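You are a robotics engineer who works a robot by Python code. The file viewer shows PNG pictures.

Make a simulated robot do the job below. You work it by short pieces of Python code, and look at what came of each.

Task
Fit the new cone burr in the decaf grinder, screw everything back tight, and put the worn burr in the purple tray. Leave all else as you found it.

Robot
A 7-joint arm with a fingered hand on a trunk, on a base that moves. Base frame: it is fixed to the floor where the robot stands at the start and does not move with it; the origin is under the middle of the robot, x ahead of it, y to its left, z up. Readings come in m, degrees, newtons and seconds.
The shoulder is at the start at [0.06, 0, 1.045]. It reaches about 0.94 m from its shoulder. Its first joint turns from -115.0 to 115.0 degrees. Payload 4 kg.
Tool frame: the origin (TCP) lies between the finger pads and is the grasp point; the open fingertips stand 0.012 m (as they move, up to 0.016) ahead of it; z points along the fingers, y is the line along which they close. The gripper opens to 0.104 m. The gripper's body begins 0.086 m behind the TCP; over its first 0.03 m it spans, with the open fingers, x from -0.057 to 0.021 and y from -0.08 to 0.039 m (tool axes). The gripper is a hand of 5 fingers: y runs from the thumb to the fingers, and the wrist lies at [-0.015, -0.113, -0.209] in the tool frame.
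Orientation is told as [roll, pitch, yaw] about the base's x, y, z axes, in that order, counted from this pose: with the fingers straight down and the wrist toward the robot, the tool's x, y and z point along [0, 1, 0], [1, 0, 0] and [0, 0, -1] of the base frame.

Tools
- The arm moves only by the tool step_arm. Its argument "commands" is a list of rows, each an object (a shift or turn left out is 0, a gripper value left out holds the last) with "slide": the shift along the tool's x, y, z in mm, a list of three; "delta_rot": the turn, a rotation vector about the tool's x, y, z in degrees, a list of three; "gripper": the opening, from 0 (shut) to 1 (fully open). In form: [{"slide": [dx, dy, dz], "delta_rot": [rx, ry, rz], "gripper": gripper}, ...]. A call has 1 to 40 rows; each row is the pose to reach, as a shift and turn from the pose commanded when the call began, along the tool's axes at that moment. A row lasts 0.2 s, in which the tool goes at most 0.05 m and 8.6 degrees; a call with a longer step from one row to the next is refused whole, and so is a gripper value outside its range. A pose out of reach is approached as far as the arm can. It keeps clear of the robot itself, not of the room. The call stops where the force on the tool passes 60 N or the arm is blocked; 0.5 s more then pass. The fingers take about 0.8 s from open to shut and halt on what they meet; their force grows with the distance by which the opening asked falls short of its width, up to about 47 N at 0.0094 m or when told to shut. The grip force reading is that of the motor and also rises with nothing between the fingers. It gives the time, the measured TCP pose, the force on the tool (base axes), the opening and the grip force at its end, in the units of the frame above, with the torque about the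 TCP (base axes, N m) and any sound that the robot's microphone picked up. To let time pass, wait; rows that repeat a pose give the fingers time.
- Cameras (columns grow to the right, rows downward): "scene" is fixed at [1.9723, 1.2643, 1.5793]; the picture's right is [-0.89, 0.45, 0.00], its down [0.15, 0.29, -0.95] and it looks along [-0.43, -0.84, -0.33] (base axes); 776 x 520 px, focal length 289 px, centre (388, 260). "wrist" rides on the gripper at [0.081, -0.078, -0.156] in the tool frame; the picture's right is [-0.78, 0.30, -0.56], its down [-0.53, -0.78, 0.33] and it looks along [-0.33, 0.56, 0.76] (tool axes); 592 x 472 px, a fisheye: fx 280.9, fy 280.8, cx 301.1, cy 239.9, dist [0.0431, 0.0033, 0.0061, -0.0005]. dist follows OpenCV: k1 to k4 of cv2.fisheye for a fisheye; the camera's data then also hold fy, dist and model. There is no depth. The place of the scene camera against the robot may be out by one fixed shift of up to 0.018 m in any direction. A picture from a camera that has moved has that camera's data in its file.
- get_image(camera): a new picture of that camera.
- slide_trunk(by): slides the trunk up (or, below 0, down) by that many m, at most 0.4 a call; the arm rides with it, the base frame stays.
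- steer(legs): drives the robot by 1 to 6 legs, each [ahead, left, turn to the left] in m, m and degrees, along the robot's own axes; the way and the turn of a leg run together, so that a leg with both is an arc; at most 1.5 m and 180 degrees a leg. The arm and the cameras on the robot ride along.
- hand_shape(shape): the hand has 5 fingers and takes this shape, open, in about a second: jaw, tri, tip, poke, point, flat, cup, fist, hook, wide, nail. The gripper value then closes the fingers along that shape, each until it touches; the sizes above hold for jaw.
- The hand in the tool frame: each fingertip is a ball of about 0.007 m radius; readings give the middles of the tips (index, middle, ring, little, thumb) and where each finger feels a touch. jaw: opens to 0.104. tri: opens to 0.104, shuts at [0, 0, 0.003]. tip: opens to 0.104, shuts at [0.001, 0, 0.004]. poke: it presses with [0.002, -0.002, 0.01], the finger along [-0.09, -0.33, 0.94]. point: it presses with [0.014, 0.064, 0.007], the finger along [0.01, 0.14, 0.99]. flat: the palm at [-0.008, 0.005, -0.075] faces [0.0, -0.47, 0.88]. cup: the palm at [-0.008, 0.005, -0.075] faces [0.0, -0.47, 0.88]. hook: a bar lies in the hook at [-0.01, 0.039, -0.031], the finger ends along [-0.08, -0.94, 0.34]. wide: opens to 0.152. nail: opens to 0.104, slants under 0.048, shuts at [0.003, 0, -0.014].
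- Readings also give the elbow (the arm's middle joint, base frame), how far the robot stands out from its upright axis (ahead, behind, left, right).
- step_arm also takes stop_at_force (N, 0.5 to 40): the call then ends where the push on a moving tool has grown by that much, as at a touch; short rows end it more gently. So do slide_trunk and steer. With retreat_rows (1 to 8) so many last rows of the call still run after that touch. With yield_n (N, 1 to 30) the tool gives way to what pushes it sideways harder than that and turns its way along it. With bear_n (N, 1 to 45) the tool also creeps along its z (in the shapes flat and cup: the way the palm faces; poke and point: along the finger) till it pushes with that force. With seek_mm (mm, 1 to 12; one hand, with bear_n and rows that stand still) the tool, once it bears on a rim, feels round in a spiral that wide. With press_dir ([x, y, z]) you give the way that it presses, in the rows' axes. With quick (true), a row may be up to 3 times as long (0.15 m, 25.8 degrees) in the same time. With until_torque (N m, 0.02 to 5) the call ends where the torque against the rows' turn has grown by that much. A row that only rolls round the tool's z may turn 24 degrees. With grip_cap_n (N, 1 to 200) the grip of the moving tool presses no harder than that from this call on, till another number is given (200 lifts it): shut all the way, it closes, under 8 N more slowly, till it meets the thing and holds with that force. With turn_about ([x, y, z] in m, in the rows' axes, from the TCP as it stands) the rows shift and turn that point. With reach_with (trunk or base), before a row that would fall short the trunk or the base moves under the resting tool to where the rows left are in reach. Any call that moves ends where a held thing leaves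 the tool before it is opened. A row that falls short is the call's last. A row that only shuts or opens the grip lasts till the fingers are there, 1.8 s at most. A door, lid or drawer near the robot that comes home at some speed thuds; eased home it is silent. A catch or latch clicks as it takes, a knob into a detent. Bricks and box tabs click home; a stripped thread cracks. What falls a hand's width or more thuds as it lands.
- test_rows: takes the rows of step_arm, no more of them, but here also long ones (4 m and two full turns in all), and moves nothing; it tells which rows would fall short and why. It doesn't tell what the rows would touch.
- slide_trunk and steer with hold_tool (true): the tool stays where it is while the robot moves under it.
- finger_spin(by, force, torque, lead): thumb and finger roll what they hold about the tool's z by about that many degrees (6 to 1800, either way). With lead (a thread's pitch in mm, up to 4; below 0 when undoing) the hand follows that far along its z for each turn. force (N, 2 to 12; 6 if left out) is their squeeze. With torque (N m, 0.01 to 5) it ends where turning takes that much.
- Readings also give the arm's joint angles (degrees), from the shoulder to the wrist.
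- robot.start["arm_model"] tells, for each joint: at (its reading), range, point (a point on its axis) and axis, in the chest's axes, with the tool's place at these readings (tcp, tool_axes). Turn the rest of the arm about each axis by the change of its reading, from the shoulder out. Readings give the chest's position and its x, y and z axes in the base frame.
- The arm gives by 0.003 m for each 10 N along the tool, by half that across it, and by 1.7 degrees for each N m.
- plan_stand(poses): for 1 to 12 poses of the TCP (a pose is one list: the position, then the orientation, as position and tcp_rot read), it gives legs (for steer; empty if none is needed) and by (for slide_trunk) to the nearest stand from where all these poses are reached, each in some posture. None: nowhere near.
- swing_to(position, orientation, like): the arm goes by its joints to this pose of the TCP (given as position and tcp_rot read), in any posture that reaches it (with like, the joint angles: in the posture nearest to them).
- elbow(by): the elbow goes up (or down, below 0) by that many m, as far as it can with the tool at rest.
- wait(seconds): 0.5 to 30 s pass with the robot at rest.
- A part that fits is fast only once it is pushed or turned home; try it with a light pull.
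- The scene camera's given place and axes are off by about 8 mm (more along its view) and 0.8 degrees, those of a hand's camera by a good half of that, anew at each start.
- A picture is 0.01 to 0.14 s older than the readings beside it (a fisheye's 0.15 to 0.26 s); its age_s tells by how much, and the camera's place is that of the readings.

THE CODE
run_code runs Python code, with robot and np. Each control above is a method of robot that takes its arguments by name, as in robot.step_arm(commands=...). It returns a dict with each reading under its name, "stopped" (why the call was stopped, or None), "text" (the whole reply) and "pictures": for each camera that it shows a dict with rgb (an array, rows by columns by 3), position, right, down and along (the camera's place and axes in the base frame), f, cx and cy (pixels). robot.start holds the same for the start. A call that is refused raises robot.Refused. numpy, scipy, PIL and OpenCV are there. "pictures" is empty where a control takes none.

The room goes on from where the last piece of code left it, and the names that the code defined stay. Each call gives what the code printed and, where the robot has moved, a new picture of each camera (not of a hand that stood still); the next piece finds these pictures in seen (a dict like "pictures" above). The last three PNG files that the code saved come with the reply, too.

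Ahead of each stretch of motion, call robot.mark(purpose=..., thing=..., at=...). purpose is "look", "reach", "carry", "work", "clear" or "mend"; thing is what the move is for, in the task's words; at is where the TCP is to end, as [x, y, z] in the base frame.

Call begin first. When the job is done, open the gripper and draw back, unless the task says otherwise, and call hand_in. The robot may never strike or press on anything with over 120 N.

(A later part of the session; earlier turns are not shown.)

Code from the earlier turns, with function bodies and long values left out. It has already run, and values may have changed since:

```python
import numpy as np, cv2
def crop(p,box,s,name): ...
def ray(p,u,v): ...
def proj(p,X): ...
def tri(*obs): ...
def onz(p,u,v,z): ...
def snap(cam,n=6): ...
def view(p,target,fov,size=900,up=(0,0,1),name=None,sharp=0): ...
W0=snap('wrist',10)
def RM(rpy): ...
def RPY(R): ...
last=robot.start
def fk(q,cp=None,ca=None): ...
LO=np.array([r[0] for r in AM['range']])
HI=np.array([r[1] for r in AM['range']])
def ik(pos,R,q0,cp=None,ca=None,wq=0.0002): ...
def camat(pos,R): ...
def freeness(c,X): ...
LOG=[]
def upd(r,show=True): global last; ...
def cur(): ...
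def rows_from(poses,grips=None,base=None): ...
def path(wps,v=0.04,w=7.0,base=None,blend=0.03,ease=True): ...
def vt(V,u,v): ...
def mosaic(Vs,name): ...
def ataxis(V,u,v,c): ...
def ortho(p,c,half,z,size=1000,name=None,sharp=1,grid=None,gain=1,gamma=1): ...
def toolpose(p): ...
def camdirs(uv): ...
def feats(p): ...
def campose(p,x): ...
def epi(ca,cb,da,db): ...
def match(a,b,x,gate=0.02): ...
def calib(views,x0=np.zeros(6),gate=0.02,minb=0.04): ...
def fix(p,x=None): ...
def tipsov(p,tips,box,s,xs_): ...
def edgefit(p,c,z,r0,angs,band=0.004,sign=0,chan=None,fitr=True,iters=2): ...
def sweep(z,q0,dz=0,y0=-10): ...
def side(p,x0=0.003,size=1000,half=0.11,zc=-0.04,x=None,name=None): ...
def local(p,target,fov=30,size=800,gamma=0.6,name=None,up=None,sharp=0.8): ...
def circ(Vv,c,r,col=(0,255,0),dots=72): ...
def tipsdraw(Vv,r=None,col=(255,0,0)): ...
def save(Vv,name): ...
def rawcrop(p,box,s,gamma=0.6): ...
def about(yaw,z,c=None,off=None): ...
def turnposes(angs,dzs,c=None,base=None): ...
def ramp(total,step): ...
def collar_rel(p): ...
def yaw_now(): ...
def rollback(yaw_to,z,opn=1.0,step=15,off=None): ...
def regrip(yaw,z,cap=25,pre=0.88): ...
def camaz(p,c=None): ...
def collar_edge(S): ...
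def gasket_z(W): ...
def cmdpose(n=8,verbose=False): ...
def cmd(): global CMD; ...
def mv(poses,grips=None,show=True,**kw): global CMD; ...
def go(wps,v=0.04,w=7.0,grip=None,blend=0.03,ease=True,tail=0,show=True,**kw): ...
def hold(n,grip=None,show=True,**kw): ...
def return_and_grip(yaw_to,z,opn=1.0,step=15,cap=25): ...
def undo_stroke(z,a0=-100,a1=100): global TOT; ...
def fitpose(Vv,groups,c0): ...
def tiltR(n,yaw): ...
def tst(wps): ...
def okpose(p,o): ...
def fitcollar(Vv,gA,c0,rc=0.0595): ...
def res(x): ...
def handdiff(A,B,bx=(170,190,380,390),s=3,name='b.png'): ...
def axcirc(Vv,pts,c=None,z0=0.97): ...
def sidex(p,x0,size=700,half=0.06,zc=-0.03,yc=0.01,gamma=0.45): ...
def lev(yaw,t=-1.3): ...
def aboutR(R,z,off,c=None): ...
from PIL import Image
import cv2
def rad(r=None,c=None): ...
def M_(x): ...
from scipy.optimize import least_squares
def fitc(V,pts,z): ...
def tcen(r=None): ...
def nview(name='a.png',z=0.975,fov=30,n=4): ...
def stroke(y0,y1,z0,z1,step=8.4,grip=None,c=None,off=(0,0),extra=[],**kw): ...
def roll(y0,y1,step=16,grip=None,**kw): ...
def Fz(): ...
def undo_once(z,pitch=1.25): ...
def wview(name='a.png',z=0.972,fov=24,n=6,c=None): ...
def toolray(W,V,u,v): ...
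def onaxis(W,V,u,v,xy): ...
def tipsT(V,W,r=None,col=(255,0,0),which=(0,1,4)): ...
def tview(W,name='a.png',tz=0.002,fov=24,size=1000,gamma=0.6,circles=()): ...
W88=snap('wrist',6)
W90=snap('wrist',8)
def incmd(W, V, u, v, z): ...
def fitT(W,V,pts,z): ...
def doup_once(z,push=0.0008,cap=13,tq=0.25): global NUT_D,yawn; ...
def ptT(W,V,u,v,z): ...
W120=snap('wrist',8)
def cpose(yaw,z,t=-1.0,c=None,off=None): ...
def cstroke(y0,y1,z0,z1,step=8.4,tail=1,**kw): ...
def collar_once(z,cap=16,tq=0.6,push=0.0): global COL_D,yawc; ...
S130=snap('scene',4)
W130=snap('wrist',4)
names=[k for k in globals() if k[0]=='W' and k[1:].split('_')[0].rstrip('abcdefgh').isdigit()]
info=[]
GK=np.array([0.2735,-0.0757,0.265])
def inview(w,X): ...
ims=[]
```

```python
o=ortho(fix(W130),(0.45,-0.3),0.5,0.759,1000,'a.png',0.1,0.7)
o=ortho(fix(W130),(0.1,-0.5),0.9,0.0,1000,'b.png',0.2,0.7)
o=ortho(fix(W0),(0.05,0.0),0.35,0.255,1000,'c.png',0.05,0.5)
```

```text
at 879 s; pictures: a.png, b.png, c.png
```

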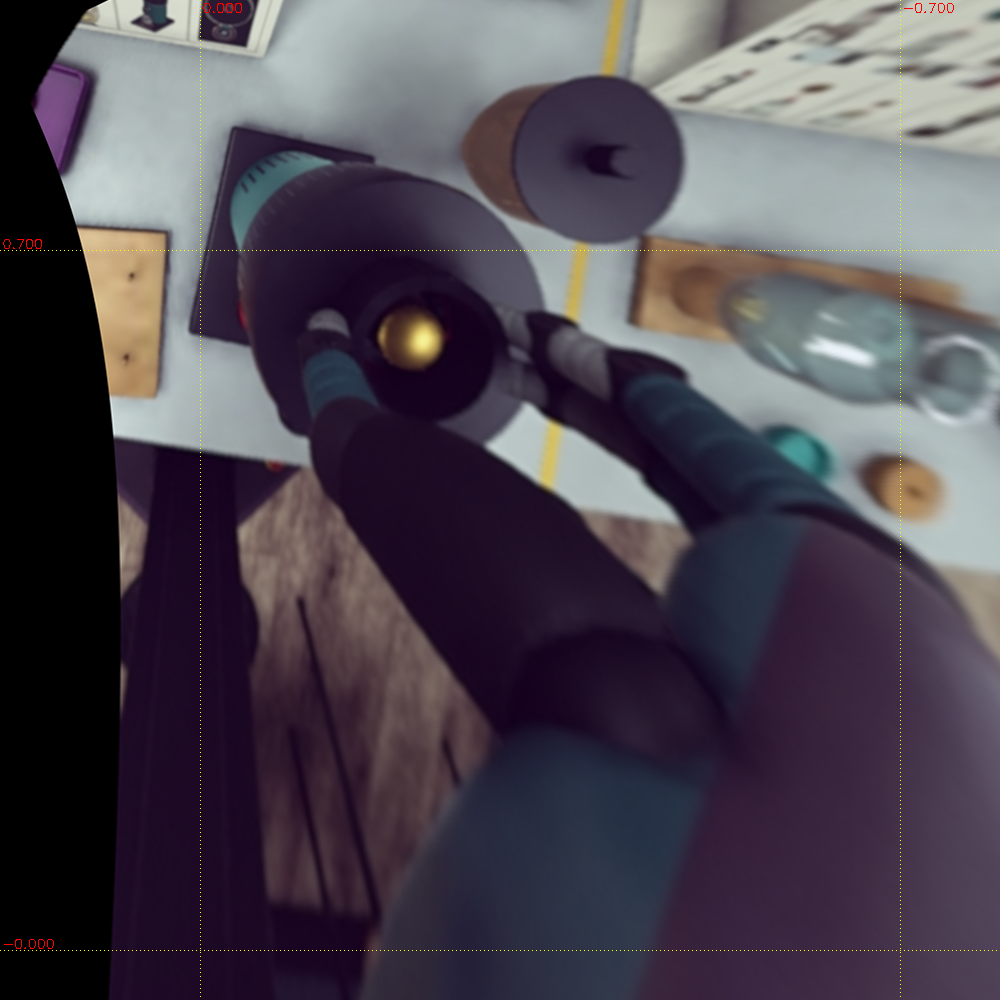

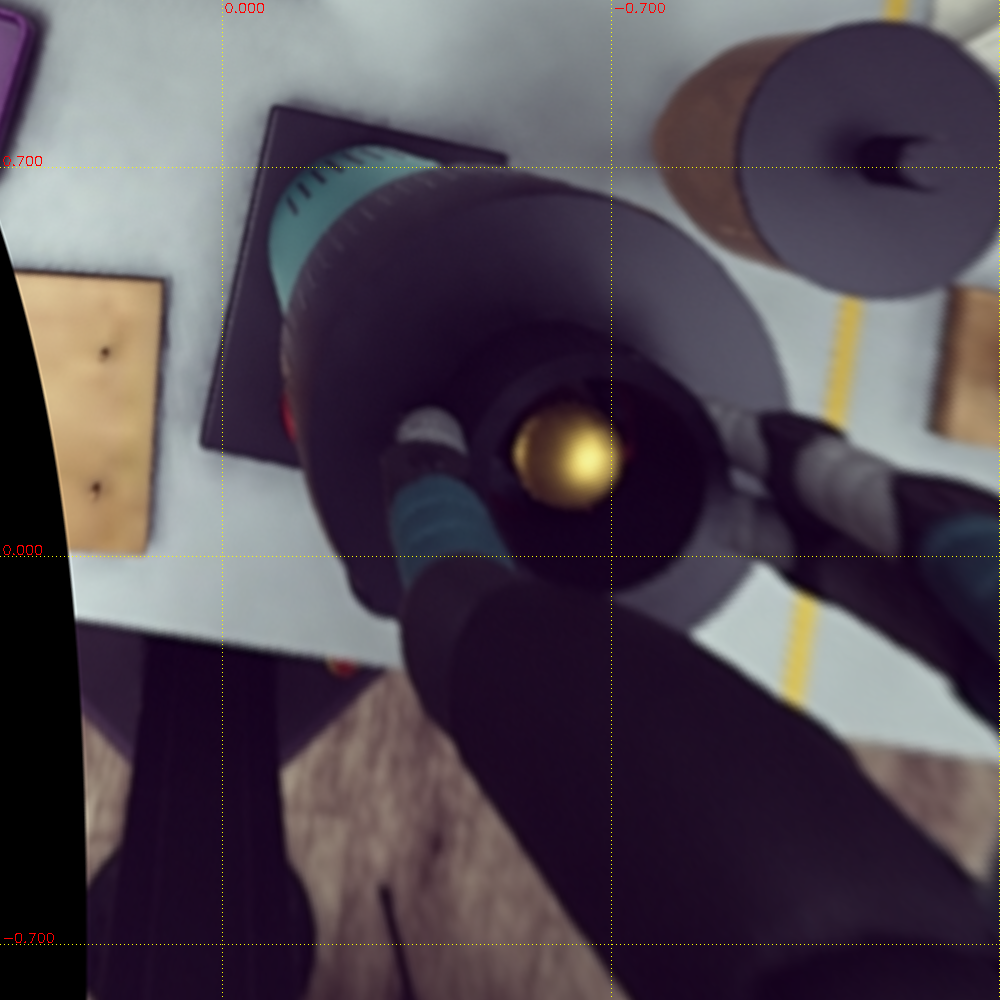

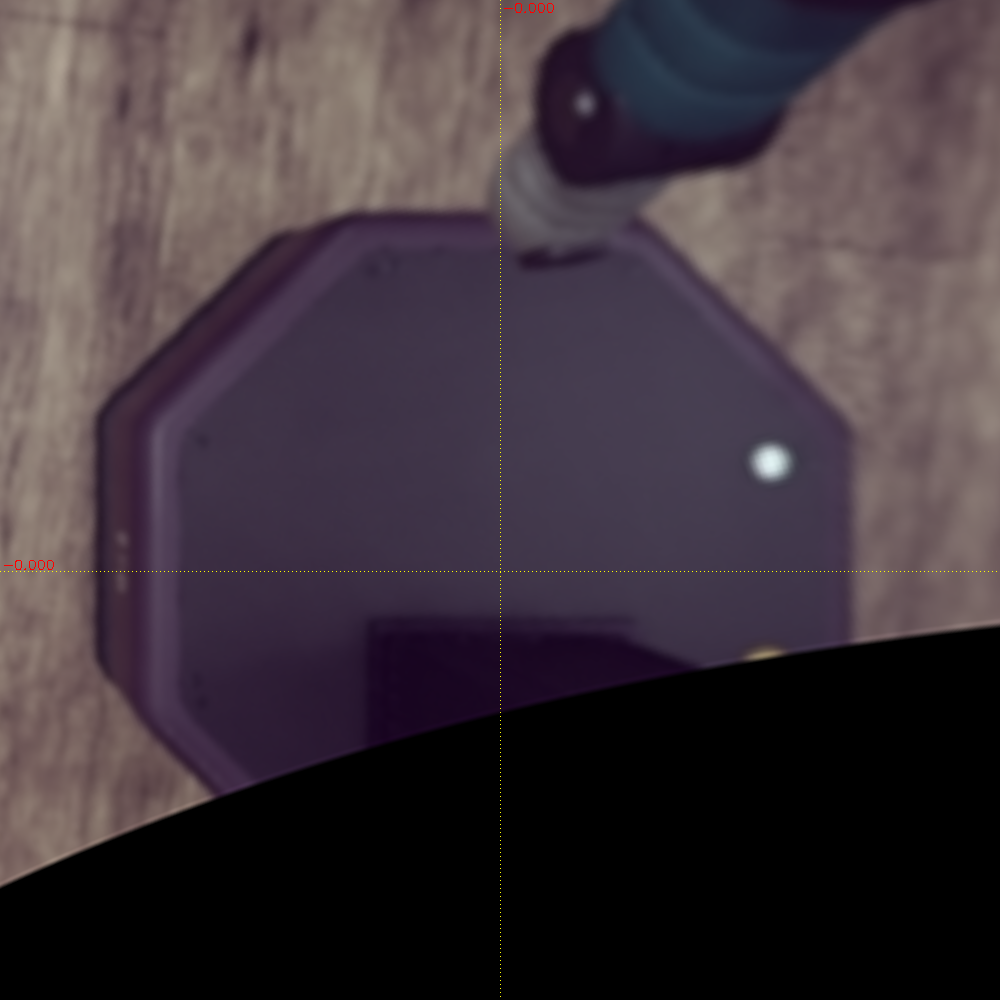

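```python
cp0=np.array(last['chest position'])
rng=np.random.default_rng(0)
def sols(pos,R,dz,n=60):
    out=[]
    for _ in range(n):
        q0=LO+(HI-LO)*rng.random(7)
        q,e=ik(np.array(pos),R,q0,cp=cp0+[0,0,dz])
        if e<0.01:
            _,_,P=fk(q,cp0+[0,0,dz]); out.append((np.round(q).astype(int).tolist(),np.round(P[3],2).tolist(),round(float(np.min(np.minimum(q-LO,HI-q))))))
    return sorted(out)
for dz in (-0.25,):
  for yaw in (90,):
    print(dz,yaw)
    for s in sols(GK+[0,0,0.005],lev(yaw),dz): 
        if s[2]>5: print(s)
print(robot.plan_stand(poses=[[0.2735,-0.0757,0.27,0,0,90]])['text'][:400])
```

```text
-0.25 90
([-47, 148, -35, 96, -23, -108, -6], [0.32, 0.13, 0.6], 7)
([-28, 140, -38, 96, -38, -102, -17], [0.39, 0.11, 0.62], 13)
([-28, 140, -38, 96, 142, 101, 162], [0.39, 0.1, 0.63], 10)
([-26, 139, -38, 96, -40, -100, -19], [0.4, 0.1, 0.63], 15)
([9, 120, -30, 96, 111, 73, 142], [0.49, -0.05, 0.72], 30)
([21, 114, -25, 96, 101, 62, 139], [0.49, -0.11, 0.75], 33)
([30, 111, -20, 96, -87, -53, -43], [0.48, -0.17, 0.77], 44)
([37, 108, -16, 96, 87, 46, 137], [0.46, -0.2, 0.78], 35)
([42, 107, -13, 96, -98, -41, -42], [0.44, -0.23, 0.79], 48)
([42, 107, -13, 96, -97, -41, -42], [0.44, -0.22, 0.79], 48)
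([43, 107, -13, 96, -99, -40, -42], [0.44, -0.23, 0.79], 48)
([47, 106, -11, 96, 77, 36, 139], [0.42, -0.24, 0.79], 33)
([48, 106, -10, 96, -104, -36, -41], [0.42, -0.25, 0.8], 49)
([49, 106, -9, 96, 74, 34, 140], [0.41, -0.25, 0.8], 32)
([57, 105, -4, 96, -118, -27, -34], [0.38, -0.28, 0.8], 46)
([57, 105, -4, 96, 63, 27, 145], [0.38, -0.28, 0.8], 27)
([58, 105, -4, 96, 62, 26, 146], [0.38, -0.29, 0.8], 26)
([58, 105, -4, 96, 62, 26, 146], [0.38, -0.29, 0.8], 26)
([82, 106, 11, 96, -18, 17, -152], [0.24, -0.33, 0.79], 20)
([83, 107, 12, 96, -23, 17, -148], [0.24, -0.33, 0.79], 24)
([84, 107, 12, 96, -25, 17, -147], [0.23, -0.33, 0.79], 25)
([86, 107, 14, 96, 146, -18, 41], [0.22, -0.33, 0.79], 18)
([89, 108, 15, 96, -44, 20, -132], [0.2, -0.33, 0.78], 23)
([92, 109, 17, 96, 129, -23, 53], [0.18, -0.33, 0.78], 20)
legs: [[-0.15, 0.0, 0.0]]
by: -0.2
at 879 s; pictures: scene, wrist
```

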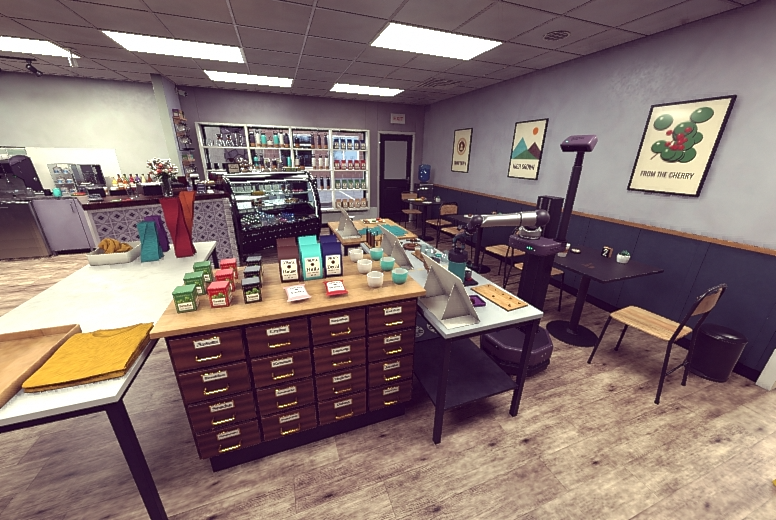

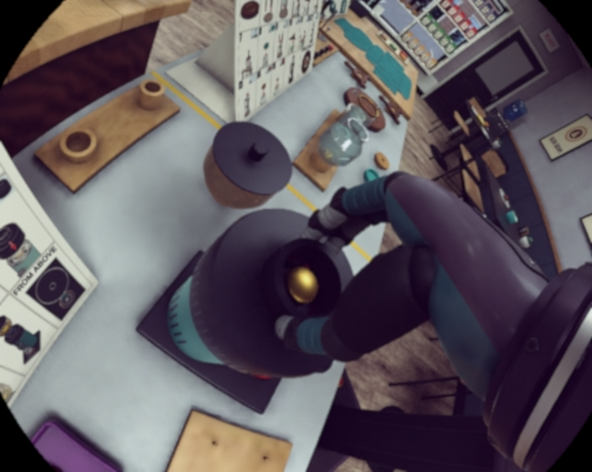

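```python
for dz in (-0.3,):
  for yaw in (-90,-135,135):
    print(dz,yaw)
    seen_=[]
    for s in sols(GK+[0,0,0.005],lev(yaw),dz,50): 
        if s[2]>5 and not any(np.abs(np.array(s[0])-t).max()<14 for t in seen_): print('  ',s); seen_.append(np.array(s[0]))
CMD=None
for yaw in (-90,-120,-150):
  for dz in (0.25,0.35):
    print('=====',yaw,dz)
    print(tst([((0.745,-0.086,1.08),lev(-94)),((0.40,0.20,1.0),lev(yaw)),((0.33,0.22,0.70),lev(yaw)),((0.30,0.05,0.33+dz),lev(yaw)),((0.2735,-0.0757,0.31+dz),lev(yaw)),((0.2735,-0.0757,0.265+dz),lev(yaw))]))
```

```text
-0.3 -90
   ([-68, 113, -8, 115, 26, -14, 135], [0.32, 0.3, 0.71], 37)
   ([-67, 113, -8, 115, -151, 14, -48], [0.32, 0.3, 0.71], 13)
   ([-64, 112, -7, 115, 37, -16, 121], [0.34, 0.29, 0.71], 37)
   ([-54, 111, -5, 115, -129, 22, -79], [0.39, 0.26, 0.72], 35)
   ([-49, 111, -4, 115, 54, -25, 94], [0.41, 0.25, 0.72], 37)
   ([-35, 110, 0, 115, 58, -36, 80], [0.46, 0.19, 0.72], 37)
   ([-20, 111, 3, 115, 57, -48, 69], [0.5, 0.11, 0.72], 37)
   ([-4, 112, 7, 115, 54, -61, 58], [0.52, 0.02, 0.71], 37)
   ([14, 115, 10, 115, 48, -73, 47], [0.5, -0.08, 0.7], 37)
   ([27, 117, 12, 115, -138, 82, -142], [0.47, -0.14, 0.68], 26)
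   ([33, 118, 13, 115, 39, -86, 34], [0.45, -0.17, 0.68], 29)
   ([66, 125, 14, 115, 19, -100, 9], [0.31, -0.26, 0.64], 15)
   ([96, 131, 11, 115, -2, -103, -16], [0.16, -0.26, 0.62], 12)
-0.3 -135
   ([-84, 123, -27, 111, -72, -54, -85], [0.22, 0.29, 0.65], 28)
   ([-65, 114, -23, 111, 99, 35, 89], [0.33, 0.29, 0.7], 41)
   ([-50, 109, -19, 111, -89, -20, -93], [0.41, 0.25, 0.73], 41)
   ([-33, 105, -12, 111, 59, 4, 107], [0.48, 0.18, 0.76], 41)
   ([-31, 104, -11, 111, -143, -3, -52], [0.48, 0.18, 0.76], 21)
   ([-30, 104, -11, 111, 22, 2, 142], [0.49, 0.17, 0.76], 30)
   ([-28, 104, -10, 111, -42, 3, -156], [0.5, 0.16, 0.76], 16)
   ([-26, 103, -9, 111, -57, 4, -142], [0.5, 0.15, 0.76], 30)
   ([-25, 103, -9, 111, 116, -5, 45], [0.5, 0.15, 0.76], 41)
   ([-14, 102, -3, 111, -87, 15, -119], [0.53, 0.08, 0.77], 41)
   ([-8, 102, 0, 111, 88, -22, 61], [0.53, 0.05, 0.77], 41)
   ([6, 103, 6, 111, 81, -35, 58], [0.53, -0.04, 0.77], 41)
   ([8, 103, 7, 111, -99, 37, -122], [0.53, -0.05, 0.77], 41)
   ([24, 106, 14, 111, 73, -53, 52], [0.5, -0.14, 0.75], 41)
   ([40, 110, 20, 111, 65, -68, 46], [0.45, -0.21, 0.72], 41)
   ([74, 124, 28, 111, 45, -95, 27], [0.27, -0.28, 0.65], 20)
   ([94, 132, 28, 111, 30, -105, 13], [0.18, -0.26, 0.61], 10)
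-0.3 135
   ([-57, 141, -42, 104, -48, -106, -36], [0.32, 0.18, 0.57], 9)
   ([-35, 127, -41, 104, 114, 88, 133], [0.42, 0.16, 0.63], 27)
   ([-21, 118, -36, 104, -77, -74, -52], [0.48, 0.11, 0.68], 37)
   ([-19, 117, -36, 104, 102, 72, 127], [0.49, 0.1, 0.69], 38)
   ([-5, 108, -29, 104, 90, 56, 126], [0.53, 0.03, 0.73], 46)
   ([3, 104, -24, 104, -97, -48, -54], [0.53, -0.02, 0.76], 48)
   ([11, 101, -19, 104, 74, 39, 129], [0.53, -0.07, 0.78], 43)
   ([20, 99, -14, 104, -117, -31, -46], [0.52, -0.12, 0.79], 47)
   ([25, 98, -11, 104, 54, 27, 140], [0.51, -0.14, 0.8], 32)
   ([29, 97, -7, 104, -136, -23, -33], [0.5, -0.17, 0.8], 28)
   ([36, 96, -3, 104, -155, -20, -18], [0.48, -0.2, 0.8], 9)
   ([50, 97, 6, 104, -24, 20, -157], [0.42, -0.26, 0.8], 15)
   ([56, 98, 10, 104, 137, -23, 38], [0.39, -0.29, 0.8], 27)
   ([71, 102, 20, 104, -70, 36, -126], [0.31, -0.32, 0.77], 41)
===== -90 0.25
would fall short: row 5, 6 (row 5: the arm would meet the robot's body; short by 0.062 m and 0.0 degrees; the last pose is in reach with the trunk moved by -0.05 m; with reach_with the robot looks for a place from which the rows are in reach)
===== -90 0.35
would fall short: row 4, 5, 6 (row 4: the arm would meet the robot's body; short by 0.024 m and 0.0 degrees; another posture of the arm reaches the last pose; with reach_with the robot looks for a place from which the rows are in reach)
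===== -120 0.25
would fall short: row 6 (row 6: the arm would meet the robot's body; short by 0.03 m and 0.0 degrees; another posture of the arm reaches the last pose; with reach_with the robot looks for a place from which the rows are in reach)
===== -120 0.35
every row is in reach
===== -150 0.25
every row is in reach
===== -150 0.35
every row is in reach
at 879 s; pictures: scene, wrist
```

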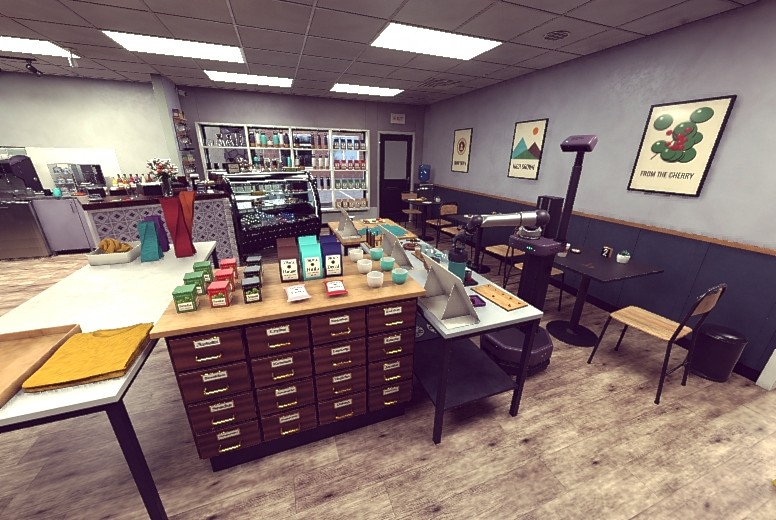

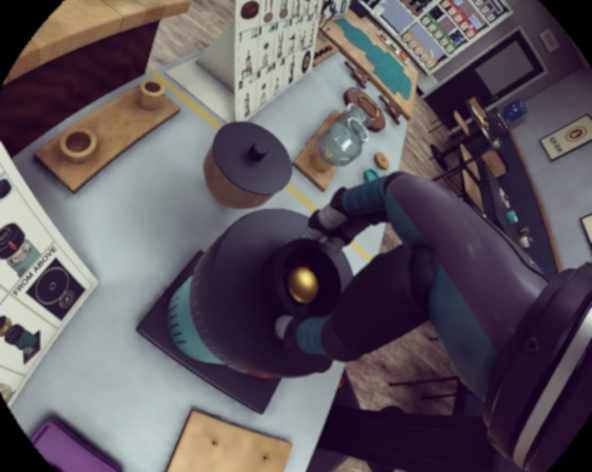

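```python
Sf=fix(S130) if 'scene' else S130
for nm,u,v,z in [('tbl corner',1188,563,0.74),('tbl corner2',1328,542,0.74),('tbl corner3',1108,525,0.74),('disc front',1093,655,0.01),('disc c',1146,665,0.01),('disc near',1140,692,0.01),('chair leg',1178,726,0),('chair leg2',1314,805,0),('chair2 leg',1120,622,0),('my table corner',1086,625,0.759)]:
    print(nm,np.round(onz(S130,u/2,v/2,z),3))
```

```text
tbl corner [-0.252  0.207  0.74 ]
tbl corner2 [-0.975  0.336  0.74 ]
tbl corner3 [-0.379 -0.194  0.74 ]
disc front [-0.556 -0.249  0.01 ]
disc c [-0.704 -0.076  0.01 ]
disc near [-0.468  0.044  0.01 ]
chair leg [-0.396  0.251  0.   ]
chair leg2 [-0.388  0.707  0.   ]
chair2 leg [-1.011 -0.411  0.   ]
my table corner [0.526 0.361 0.759]
at 879 s; pictures: none, as the robot has not moved
```

```python
CMD=None
p0,R0_=cmd(); print(p0,RPY(R0_))
wA=[((0.7455,-0.0857,1.06),lev(-94,-1.0)),((0.66,-0.02,1.09),lev(-100)),((0.42,0.20,1.02),lev(-120)),((0.30,0.24,0.72),lev(-135)),((0.28,0.12,0.62),lev(-135)),((0.2735,-0.0757,0.62),lev(-135))]
ps=path(wA,0.045,7,cmd(),0.06); print(len(ps))
print(robot.test_rows(commands=rows_from(ps,None,cmd()))['text'].split('\nfingertips')[0])
for z in (0.60,0.57,0.55):
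    print(z,tst(wA+[((0.2735,-0.0757,z),lev(-135))]))
# rough simulation of the arm with a minimum-change solver
q=np.array(last['joint angles'],float)
for i,(p,R) in enumerate(ps):
    q,e=ik(p,R,q,wq=0.002)
    _,_,P=fk(q)
    if i%3==0 or i==len(ps)-1: print(np.round(p,2),np.round(q),'elb',np.round(P[3],2),'wr',np.round(P[5],2),round(e,3))
```

```text
[ 0.7453 -0.0856  0.9982] [ -0.0239  -1.0744 -93.9995]
28
every row is in reach
0.6 every row is in reach
0.57 every row is in reach
0.55 every row is in reach
[ 0.75 -0.09  1.02] [-42.  73. -82.  76.  36.  70.  69.] elb [0.44 0.22 1.25] wr [0.74 0.03 1.23] 0.001
[ 0.67 -0.03  1.08] [-56.  67. -90.  86.  31.  78.  72.] elb [0.38 0.27 1.28] wr [0.68 0.09 1.29] 0.001
[0.58 0.06 1.07] [-76.  70. -95.  99.  32.  87.  83.] elb [0.28 0.32 1.26] wr [0.6  0.17 1.27] 0.001
[0.48 0.15 1.04] [-94.  75. -96. 105.  36.  99.  99.] elb [0.17 0.34 1.24] wr [0.52 0.26 1.24] 0.001
[0.4  0.21 0.97] [-105.   81.  -90.  109.   48.  105.  116.] elb [0.1  0.33 1.2 ] wr [0.45 0.31 1.18] 0.001
[0.35 0.22 0.85] [-110.   91.  -75.  110.   66.  101.  129.] elb [0.07 0.33 1.14] wr [0.41 0.32 1.05] 0.001
[0.31 0.23 0.73] [-112.   98.  -59.  105.   81.   92.  140.] elb [0.06 0.32 1.09] wr [0.38 0.32 0.94] 0.001
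[0.28 0.14 0.64] [-112.  108.  -46.  108.   94.   81.  133.] elb [0.07 0.31 1.04] wr [0.36 0.23 0.85] 0.001
[0.28 0.01 0.62] [-110.  118.  -36.  116.  106.   76.  114.] elb [0.09 0.29 0.98] wr [0.35 0.11 0.83] 0.002
[ 0.27 -0.08  0.62] [-106.  128.  -30.  120.  116.   76.   99.] elb [0.12 0.26 0.93] wr [0.35 0.02 0.83] 0.001
at 879 s; pictures: scene, wrist
```

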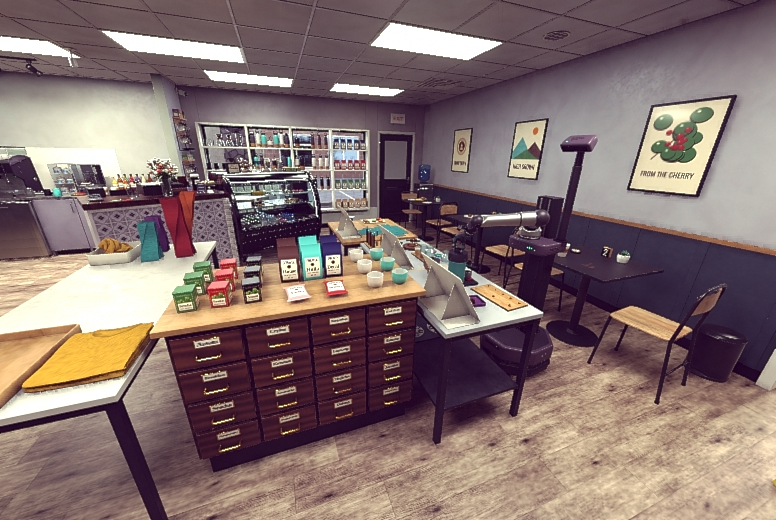

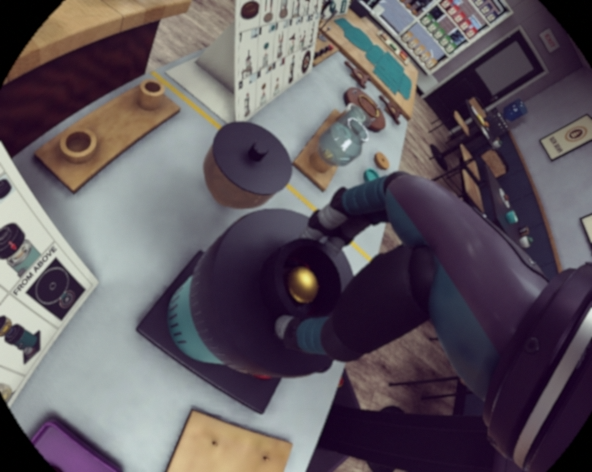

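```python
for i,l in enumerate(LOG):
    m=l.get('moment')
    if m is not None and (abs(m[2])>0.2 or (l.get('stopped') and 'torque' in str(l.get('stopped')))):
        print(i,l['clock'],l['position'],l['tcp_rot'][2],m,l['gripper_force'],str(l.get('stopped'))[:90])
print(len(LOG))
```

```text
57 178.5 [0.7423, -0.078, 1.005] 14.1 [0.05, 0.07, -0.36] 11.1 None
252 745.5 [0.7442, -0.0852, 0.9855] 21.9 [0.03, -0.01, 0.19] 22.1 stopped in row 11: the torque grew by the amount asked; the commanded pose is now the meas
253 746.6 [0.7432, -0.0831, 0.9858] 15.0 [0.04, -0.02, 0.41] 22.0 None
302 877.9 [0.7424, -0.0844, 0.998] -85.6 [0.04, 0.0, 0.44] 20.2 stopped in row 24: the torque grew by the amount asked; the commanded pose is now the meas
303 878.6 [0.7438, -0.085, 0.9986] -88.7 [-0.03, -0.02, 0.72] 19.8 None
304 879.3 [0.7463, -0.0853, 0.9993] -92.7 [0.01, -0.01, 0.66] 20.1 None
305
at 879 s; pictures: none, as the robot has not moved
```

```python
robot.mark(purpose='clear',thing='collar of the decaf grinder',at=[0.7455,-0.0857,1.06])
hold(2,0.70,show=False)
robot.mark(purpose='mend',thing='blue gasket that fell on the robot base',at=[0.2735,-0.0757,0.62])
r=go(wA,v=0.045,w=7,blend=0.05,tail=1)
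print(r['elbow'],r['stands out'])
W131=snap('wrist',4)
local(W131,GK,fov=30,size=900,gamma=0.6,name='a.png')
```

```text
stopped: None | clock=888.3 position=[0.2749, -0.0741, 0.6207] tcp_rot=[-0.1, -1.2, -134.7] force=[-0.3, -0.6, -0.8] moment=[-0.01, 0.02, 0.0] opening=0.0745 gripper_force=0.1 joint angles=[-56.3, 104.9, -22.9, 119.3, 96.8, 28.1, 81.2]
  extra: {"joints allow a turn about the tool's z of": [210.0, 0.0]}
[0.3791, 0.2813, 1.0541] [0.321, 0.276, 0.366, 0.276]
at 888 s; pictures: scene, wrist, a.png
```

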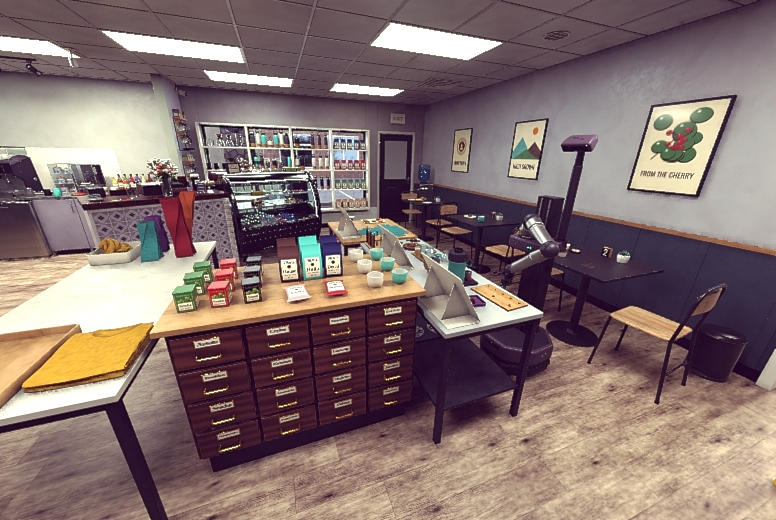

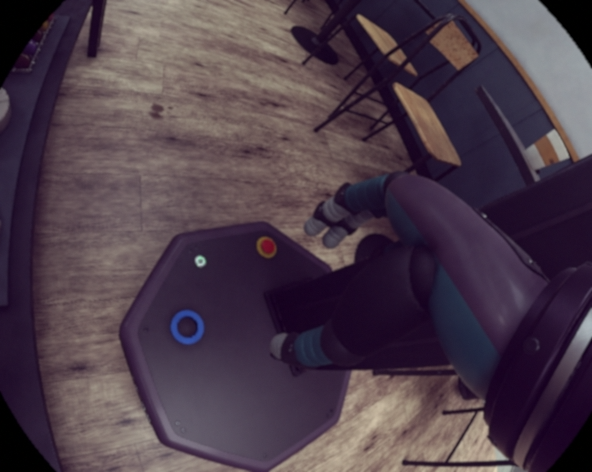

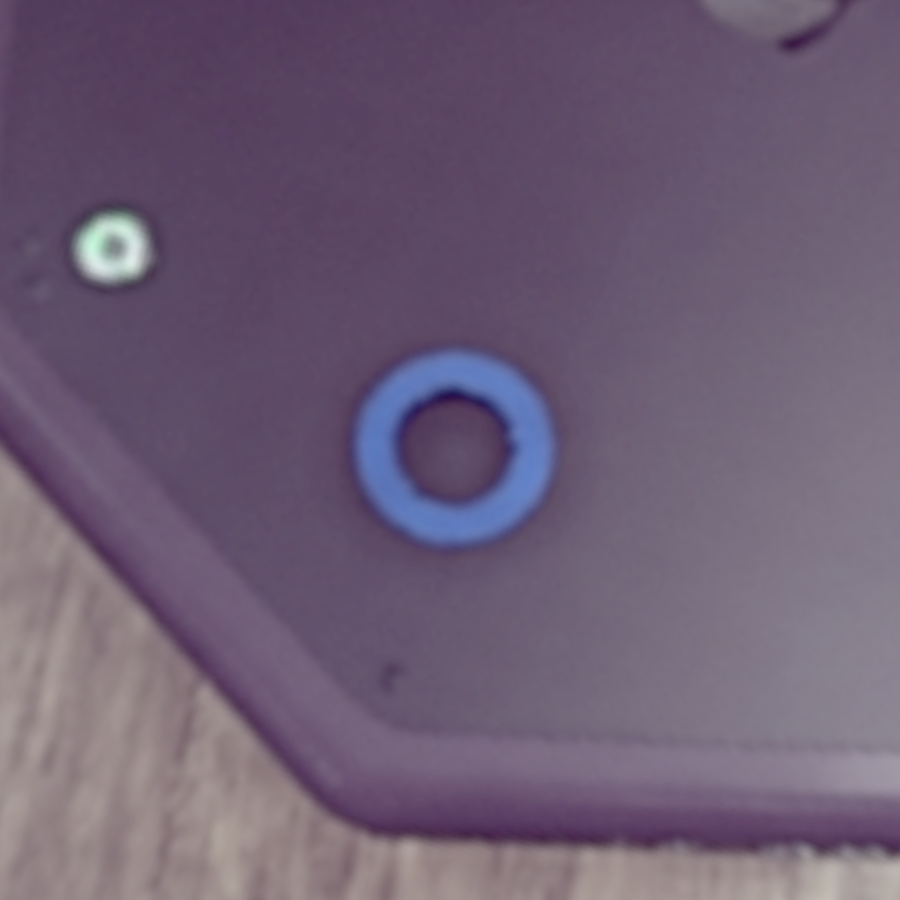

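```python
def ringfit(W,c,z,rs=((0.024,0.038),(0.011,0.024)),angs=None):
    q=fix(W); src=q.get('fl',q['rgb'].astype(np.float32)); bl=(src[...,2]-src[...,0]).astype(np.float32)
    out=[]
    for (r0,r1),sg in zip(rs,(-1,1)):
        P=[]
        for a in np.radians(np.arange(0,360,6) if angs is None else angs):
            rr=np.linspace(r0,r1,141)
            X=np.stack([c[0]+rr*np.cos(a),c[1]+rr*np.sin(a),np.full_like(rr,z)],-1)
            m=proj(q,X[None]).astype(np.float32)
            v=cv2.remap(bl,m[...,0],m[...,1],cv2.INTER_CUBIC)[0]
            h=(v.max()+v.min())/2
            i=np.where(np.diff((v>h).astype(int))==sg)[0]
            if len(i): P.append(X[i[0],:2])
        P=np.array(P)
        s=least_squares(lambda u:np.hypot(*(P-u[:2]).T)-u[2],[c[0],c[1],0.02],loss='soft_l1',f_scale=0.0004)
        out.append(np.round(s.x,4).tolist()+[round(float(np.std(s.fun))*1e3,2)])
    return out
for z in (0.25,0.265,0.28,0.295):
    print(z)
    for k in ('W32','W120','W122','W131'):
        print('  ',k,ringfit(globals()[k],GK[:2]+(z-0.265)*np.array([0.3,-0.05]),z))
for z in (0.30,0.28,0.27,0.26,0.25): print(z,tst([((0.2735,-0.0757,z),lev(-135))]))
```

```text
0.25
   W32 [[0.2658, -0.0731, 0.0307, 0.26], [0.2663, -0.0733, 0.0175, 0.17]]
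   W120 [[0.2671, -0.0742, 0.0307, 0.18], [0.2676, -0.0742, 0.0175, 0.19]]
   W122 [[0.2653, -0.0754, 0.0308, 0.17], [0.2659, -0.0755, 0.0174, 0.17]]
   W131 [[0.2688, -0.0745, 0.0308, 0.13], [0.269, -0.0747, 0.0185, 0.17]]
0.265
   W32 [[0.2712, -0.0747, 0.0302, 0.27], [0.2716, -0.0747, 0.0173, 0.14]]
   W120 [[0.2724, -0.0757, 0.0302, 0.18], [0.2728, -0.0757, 0.0172, 0.2]]
   W122 [[0.2704, -0.0769, 0.0303, 0.18], [0.271, -0.0769, 0.0172, 0.16]]
   W131 [[0.2724, -0.0745, 0.0299, 0.12], [0.2726, -0.0746, 0.018, 0.17]]
0.28
   W32 [[0.2768, -0.0762, 0.0296, 0.24], [0.2771, -0.0762, 0.017, 0.15]]
   W120 [[0.2778, -0.0772, 0.0296, 0.18], [0.2782, -0.0772, 0.0169, 0.19]]
   W122 [[0.2758, -0.0783, 0.0298, 0.17], [0.2762, -0.0784, 0.017, 0.14]]
   W131 [[0.2761, -0.0745, 0.0291, 0.12], [0.2762, -0.0746, 0.0174, 0.15]]
0.295
   W32 [[0.2824, -0.0778, 0.029, 0.22], [0.2827, -0.0778, 0.0167, 0.14]]
   W120 [[0.2832, -0.0786, 0.0291, 0.2], [0.2835, -0.0787, 0.0167, 0.16]]
   W122 [[0.2811, -0.0797, 0.0293, 0.12], [0.2815, -0.0798, 0.0167, 0.17]]
   W131 [[0.2801, -0.0748, 0.0285, 0.25], [0.28, -0.0747, 0.017, 0.15]]
0.3 would fall short: row 1 (row 1: the arm would meet the robot's body; short by 0.218 m and 0.0 degrees; the last pose is in reach with the trunk moved by -0.2 m; with reach_with the robot looks for a place from which the rows are in reach)
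0.28 would fall short: row 1 (row 1: the arm would meet the robot's body; short by 0.232 m and 0.0 degrees; the last pose is in reach with the trunk moved by -0.2 m; with reach_with the robot looks for a place from which the rows are in reach)
0.27 would fall short: row 1 (row 1: the arm would meet the robot's body; short by 0.239 m and 0.0 degrees; no clear posture reaches the last pose from here; it does with the base 0.0 m ahead and 0.2 to the left and the trunk moved by -0.3; with reach_with the robot looks for a place from which the rows are in reach)
0.26 would fall short: row 1 (row 1: the arm would meet the robot's body; short by 0.248 m and 0.0 degrees; no clear posture reaches the last pose from here; it does with the base 0.0 m ahead and 0.2 to the left and the trunk moved by -0.3; with reach_with the robot looks for a place from which the rows are in reach)
0.25 would fall short: row 1 (row 1: the arm would meet the robot's body; short by 0.267 m and 0.0 degrees; no clear posture reaches the last pose from here; it does with the base 0.0 m ahead and 0.2 to the left and the trunk moved by -0.3; with reach_with the robot looks for a place from which the rows are in reach)
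at 888 s; pictures: scene, wrist
```

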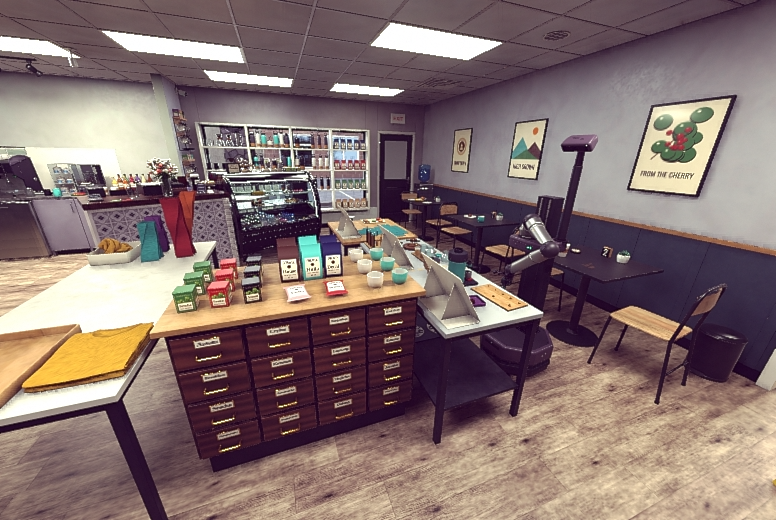

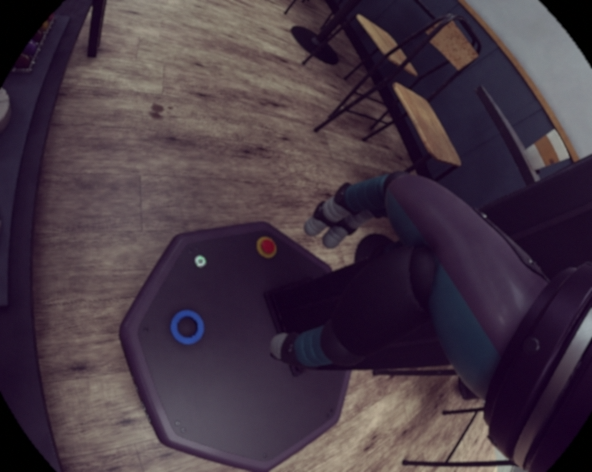

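```python
robot.mark(purpose='mend',thing='blue gasket that fell on the robot base',at=[0.274,-0.075,0.32])
r=upd(robot.slide_trunk(by=-0.30)); CMD=None
print(r['elbow'],r['stands out'],r['chest position'])
W132=snap('wrist',6)
local(W132,GK+[0,0,0.015],fov=40,size=1000,gamma=0.6,name='a.png')
for z in (0.26,0.265,0.27,0.275,0.28,0.285):
    print(z,ringfit(W132,GK[:2]+(z-0.265)*np.array([0.3,0]),z),ringfit(W131,GK[:2]+(z-0.265)*np.array([0.3,0]),z)[0])
for z in (0.285,0.28,0.275,0.27,0.265): print(z,tst([((0.2735,-0.0757,z),lev(-135))])[:140])
```

```text
stopped: None | clock=892.4 position=[0.2733, -0.0746, 0.3214] tcp_rot=[-0.1, -1.2, -134.7] force=[0.1, 0.6, 0.1] moment=[-0.01, 0.01, -0.01] opening=0.0745 gripper_force=0.1 joint angles=[-56.4, 104.4, -22.9, 119.9, 96.7, 28.1, 81.1]
[0.3789, 0.2832, 0.7574] [0.321, 0.276, 0.366, 0.276] [0.1317, 0.0009, 0.8433]
0.26 [[0.2679, -0.0719, 0.0306, 0.21], [0.2686, -0.0728, 0.0186, 1.11]] [0.2712, -0.0745, 0.0302, 0.13]
0.265 [[0.2708, -0.0718, 0.0299, 0.18], [0.2711, -0.0725, 0.0185, 0.42]] [0.2724, -0.0745, 0.0299, 0.12]
0.27 [[0.2738, -0.0718, 0.0292, 0.13], [0.2739, -0.0723, 0.0182, 0.38]] [0.2736, -0.0744, 0.0296, 0.12]
0.275 [[0.2767, -0.0718, 0.0285, 0.14], [0.2768, -0.0722, 0.0178, 0.38]] [0.2749, -0.0744, 0.0293, 0.11]
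0.28 [[0.2794, -0.0721, 0.028, 0.28], [0.2797, -0.0721, 0.0174, 0.4]] [0.2761, -0.0744, 0.0291, 0.12]
0.285 [[0.282, -0.0724, 0.0276, 0.56], [0.2826, -0.072, 0.017, 0.36]] [0.2774, -0.0744, 0.0288, 0.14]
0.285 every row is in reach
0.28 every row is in reach
0.275 every row is in reach
0.27 would fall short: row 1 (row 1: the arm would meet the robot's body; short by 0.003 m and 0.0 degrees; no clear posture reaches the last pos
0.265 would fall short: row 1 (row 1: the arm would meet the robot's body; short by 0.008 m and 0.0 degrees; no clear posture reaches the last pos
at 892 s; pictures: scene, wrist, a.png
```

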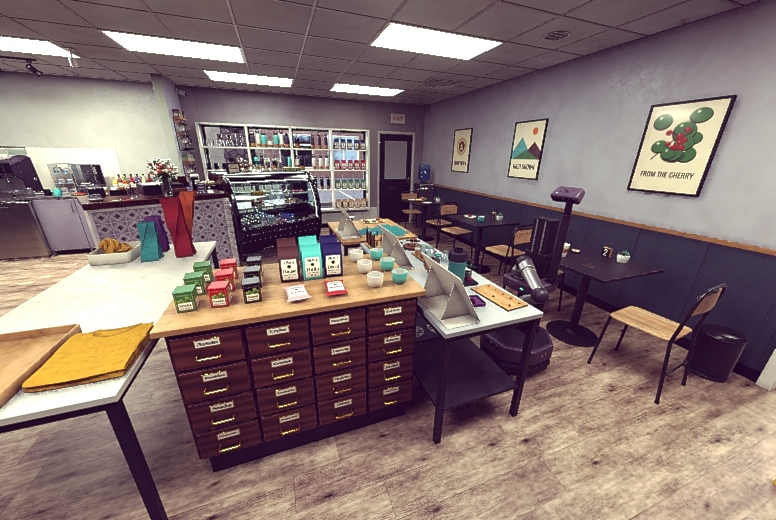

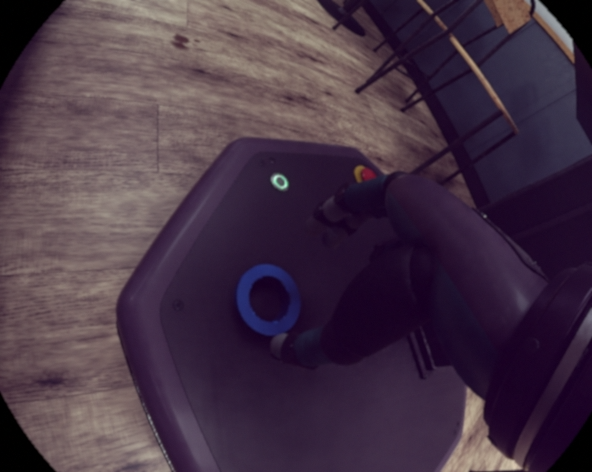

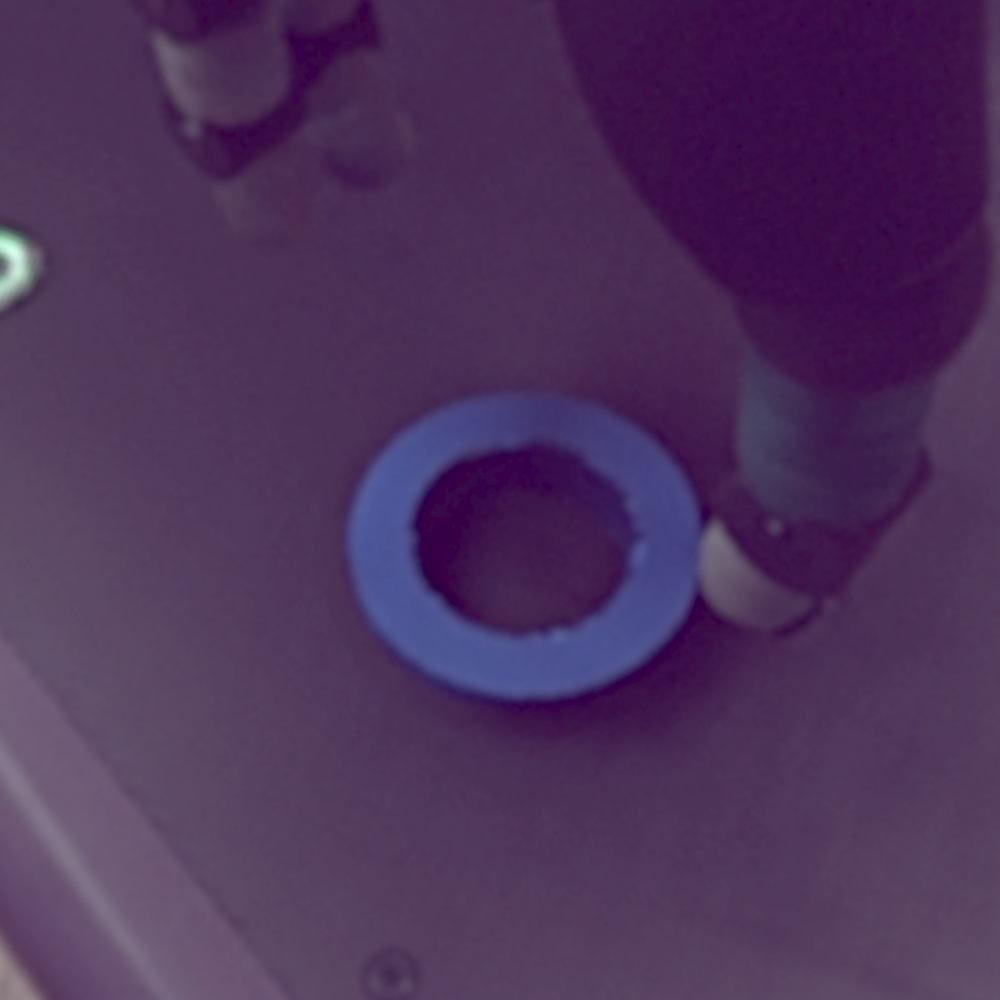

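```python
W132=snap('wrist',24)
V2=local(W132,GK+[0,0,0.015],fov=40,size=1000,gamma=0.6)
V1=local(W131,GK,fov=30,size=900,gamma=0.6)
print(tri((V2,390,974),(V1,390,678)))
q=fix(W132); V=view(q,np.array([0.274,-0.072,0.267]),20,1000,up=(0,0,1),sharp=0.8)
im=V['rgb'].astype(float); im=np.clip(im/np.percentile(im,99.5),0,1)**0.55*255
V['rgb']=np.ascontiguousarray(im.astype(np.uint8)); save(V,'a.png')
for z in (0.271,0.267,0.263): circ(V,np.array([0.2743,-0.0718,z]),0.029,(255,255,0),60)
save(V,'b.png')
for z in (0.274,0.273,0.272,0.271): print(z,tst([((0.2743,-0.0725,z),lev(-135))])[:120])
for t in (-4,0,3): print(t,tst([((0.2743,-0.0725,0.265),lev(-135,t))])[:120])
print(last['fingertips'])
```

```text
(array([ 0.3421, -0.0897,  0.2554]), [0.0014, 0.0014])
0.274 every row is in reach
0.273 every row is in reach
0.272 every row is in reach
0.271 every row is in reach
-4 would fall short: row 1 (row 1: the arm would meet the robot's body; short by 0.009 m and 0.0 degrees; no clear posture 
0 would fall short: row 1 (row 1: the arm would meet the robot's body; short by 0.006 m and 0.0 degrees; no clear posture 
3 would fall short: row 1 (row 1: the arm would meet the robot's body; short by 0.016 m and 1.0 degrees; no clear posture 
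[[0.0092, 0.0432, 0.0039], [-0.0087, 0.0437, 0.0041], [-0.0246, -0.0068, -0.0553], [-0.0366, -0.0084, -0.0615], [0.0002, -0.0443, 0.0031]]
at 892 s; pictures: scene, wrist, a.png, b.png
```

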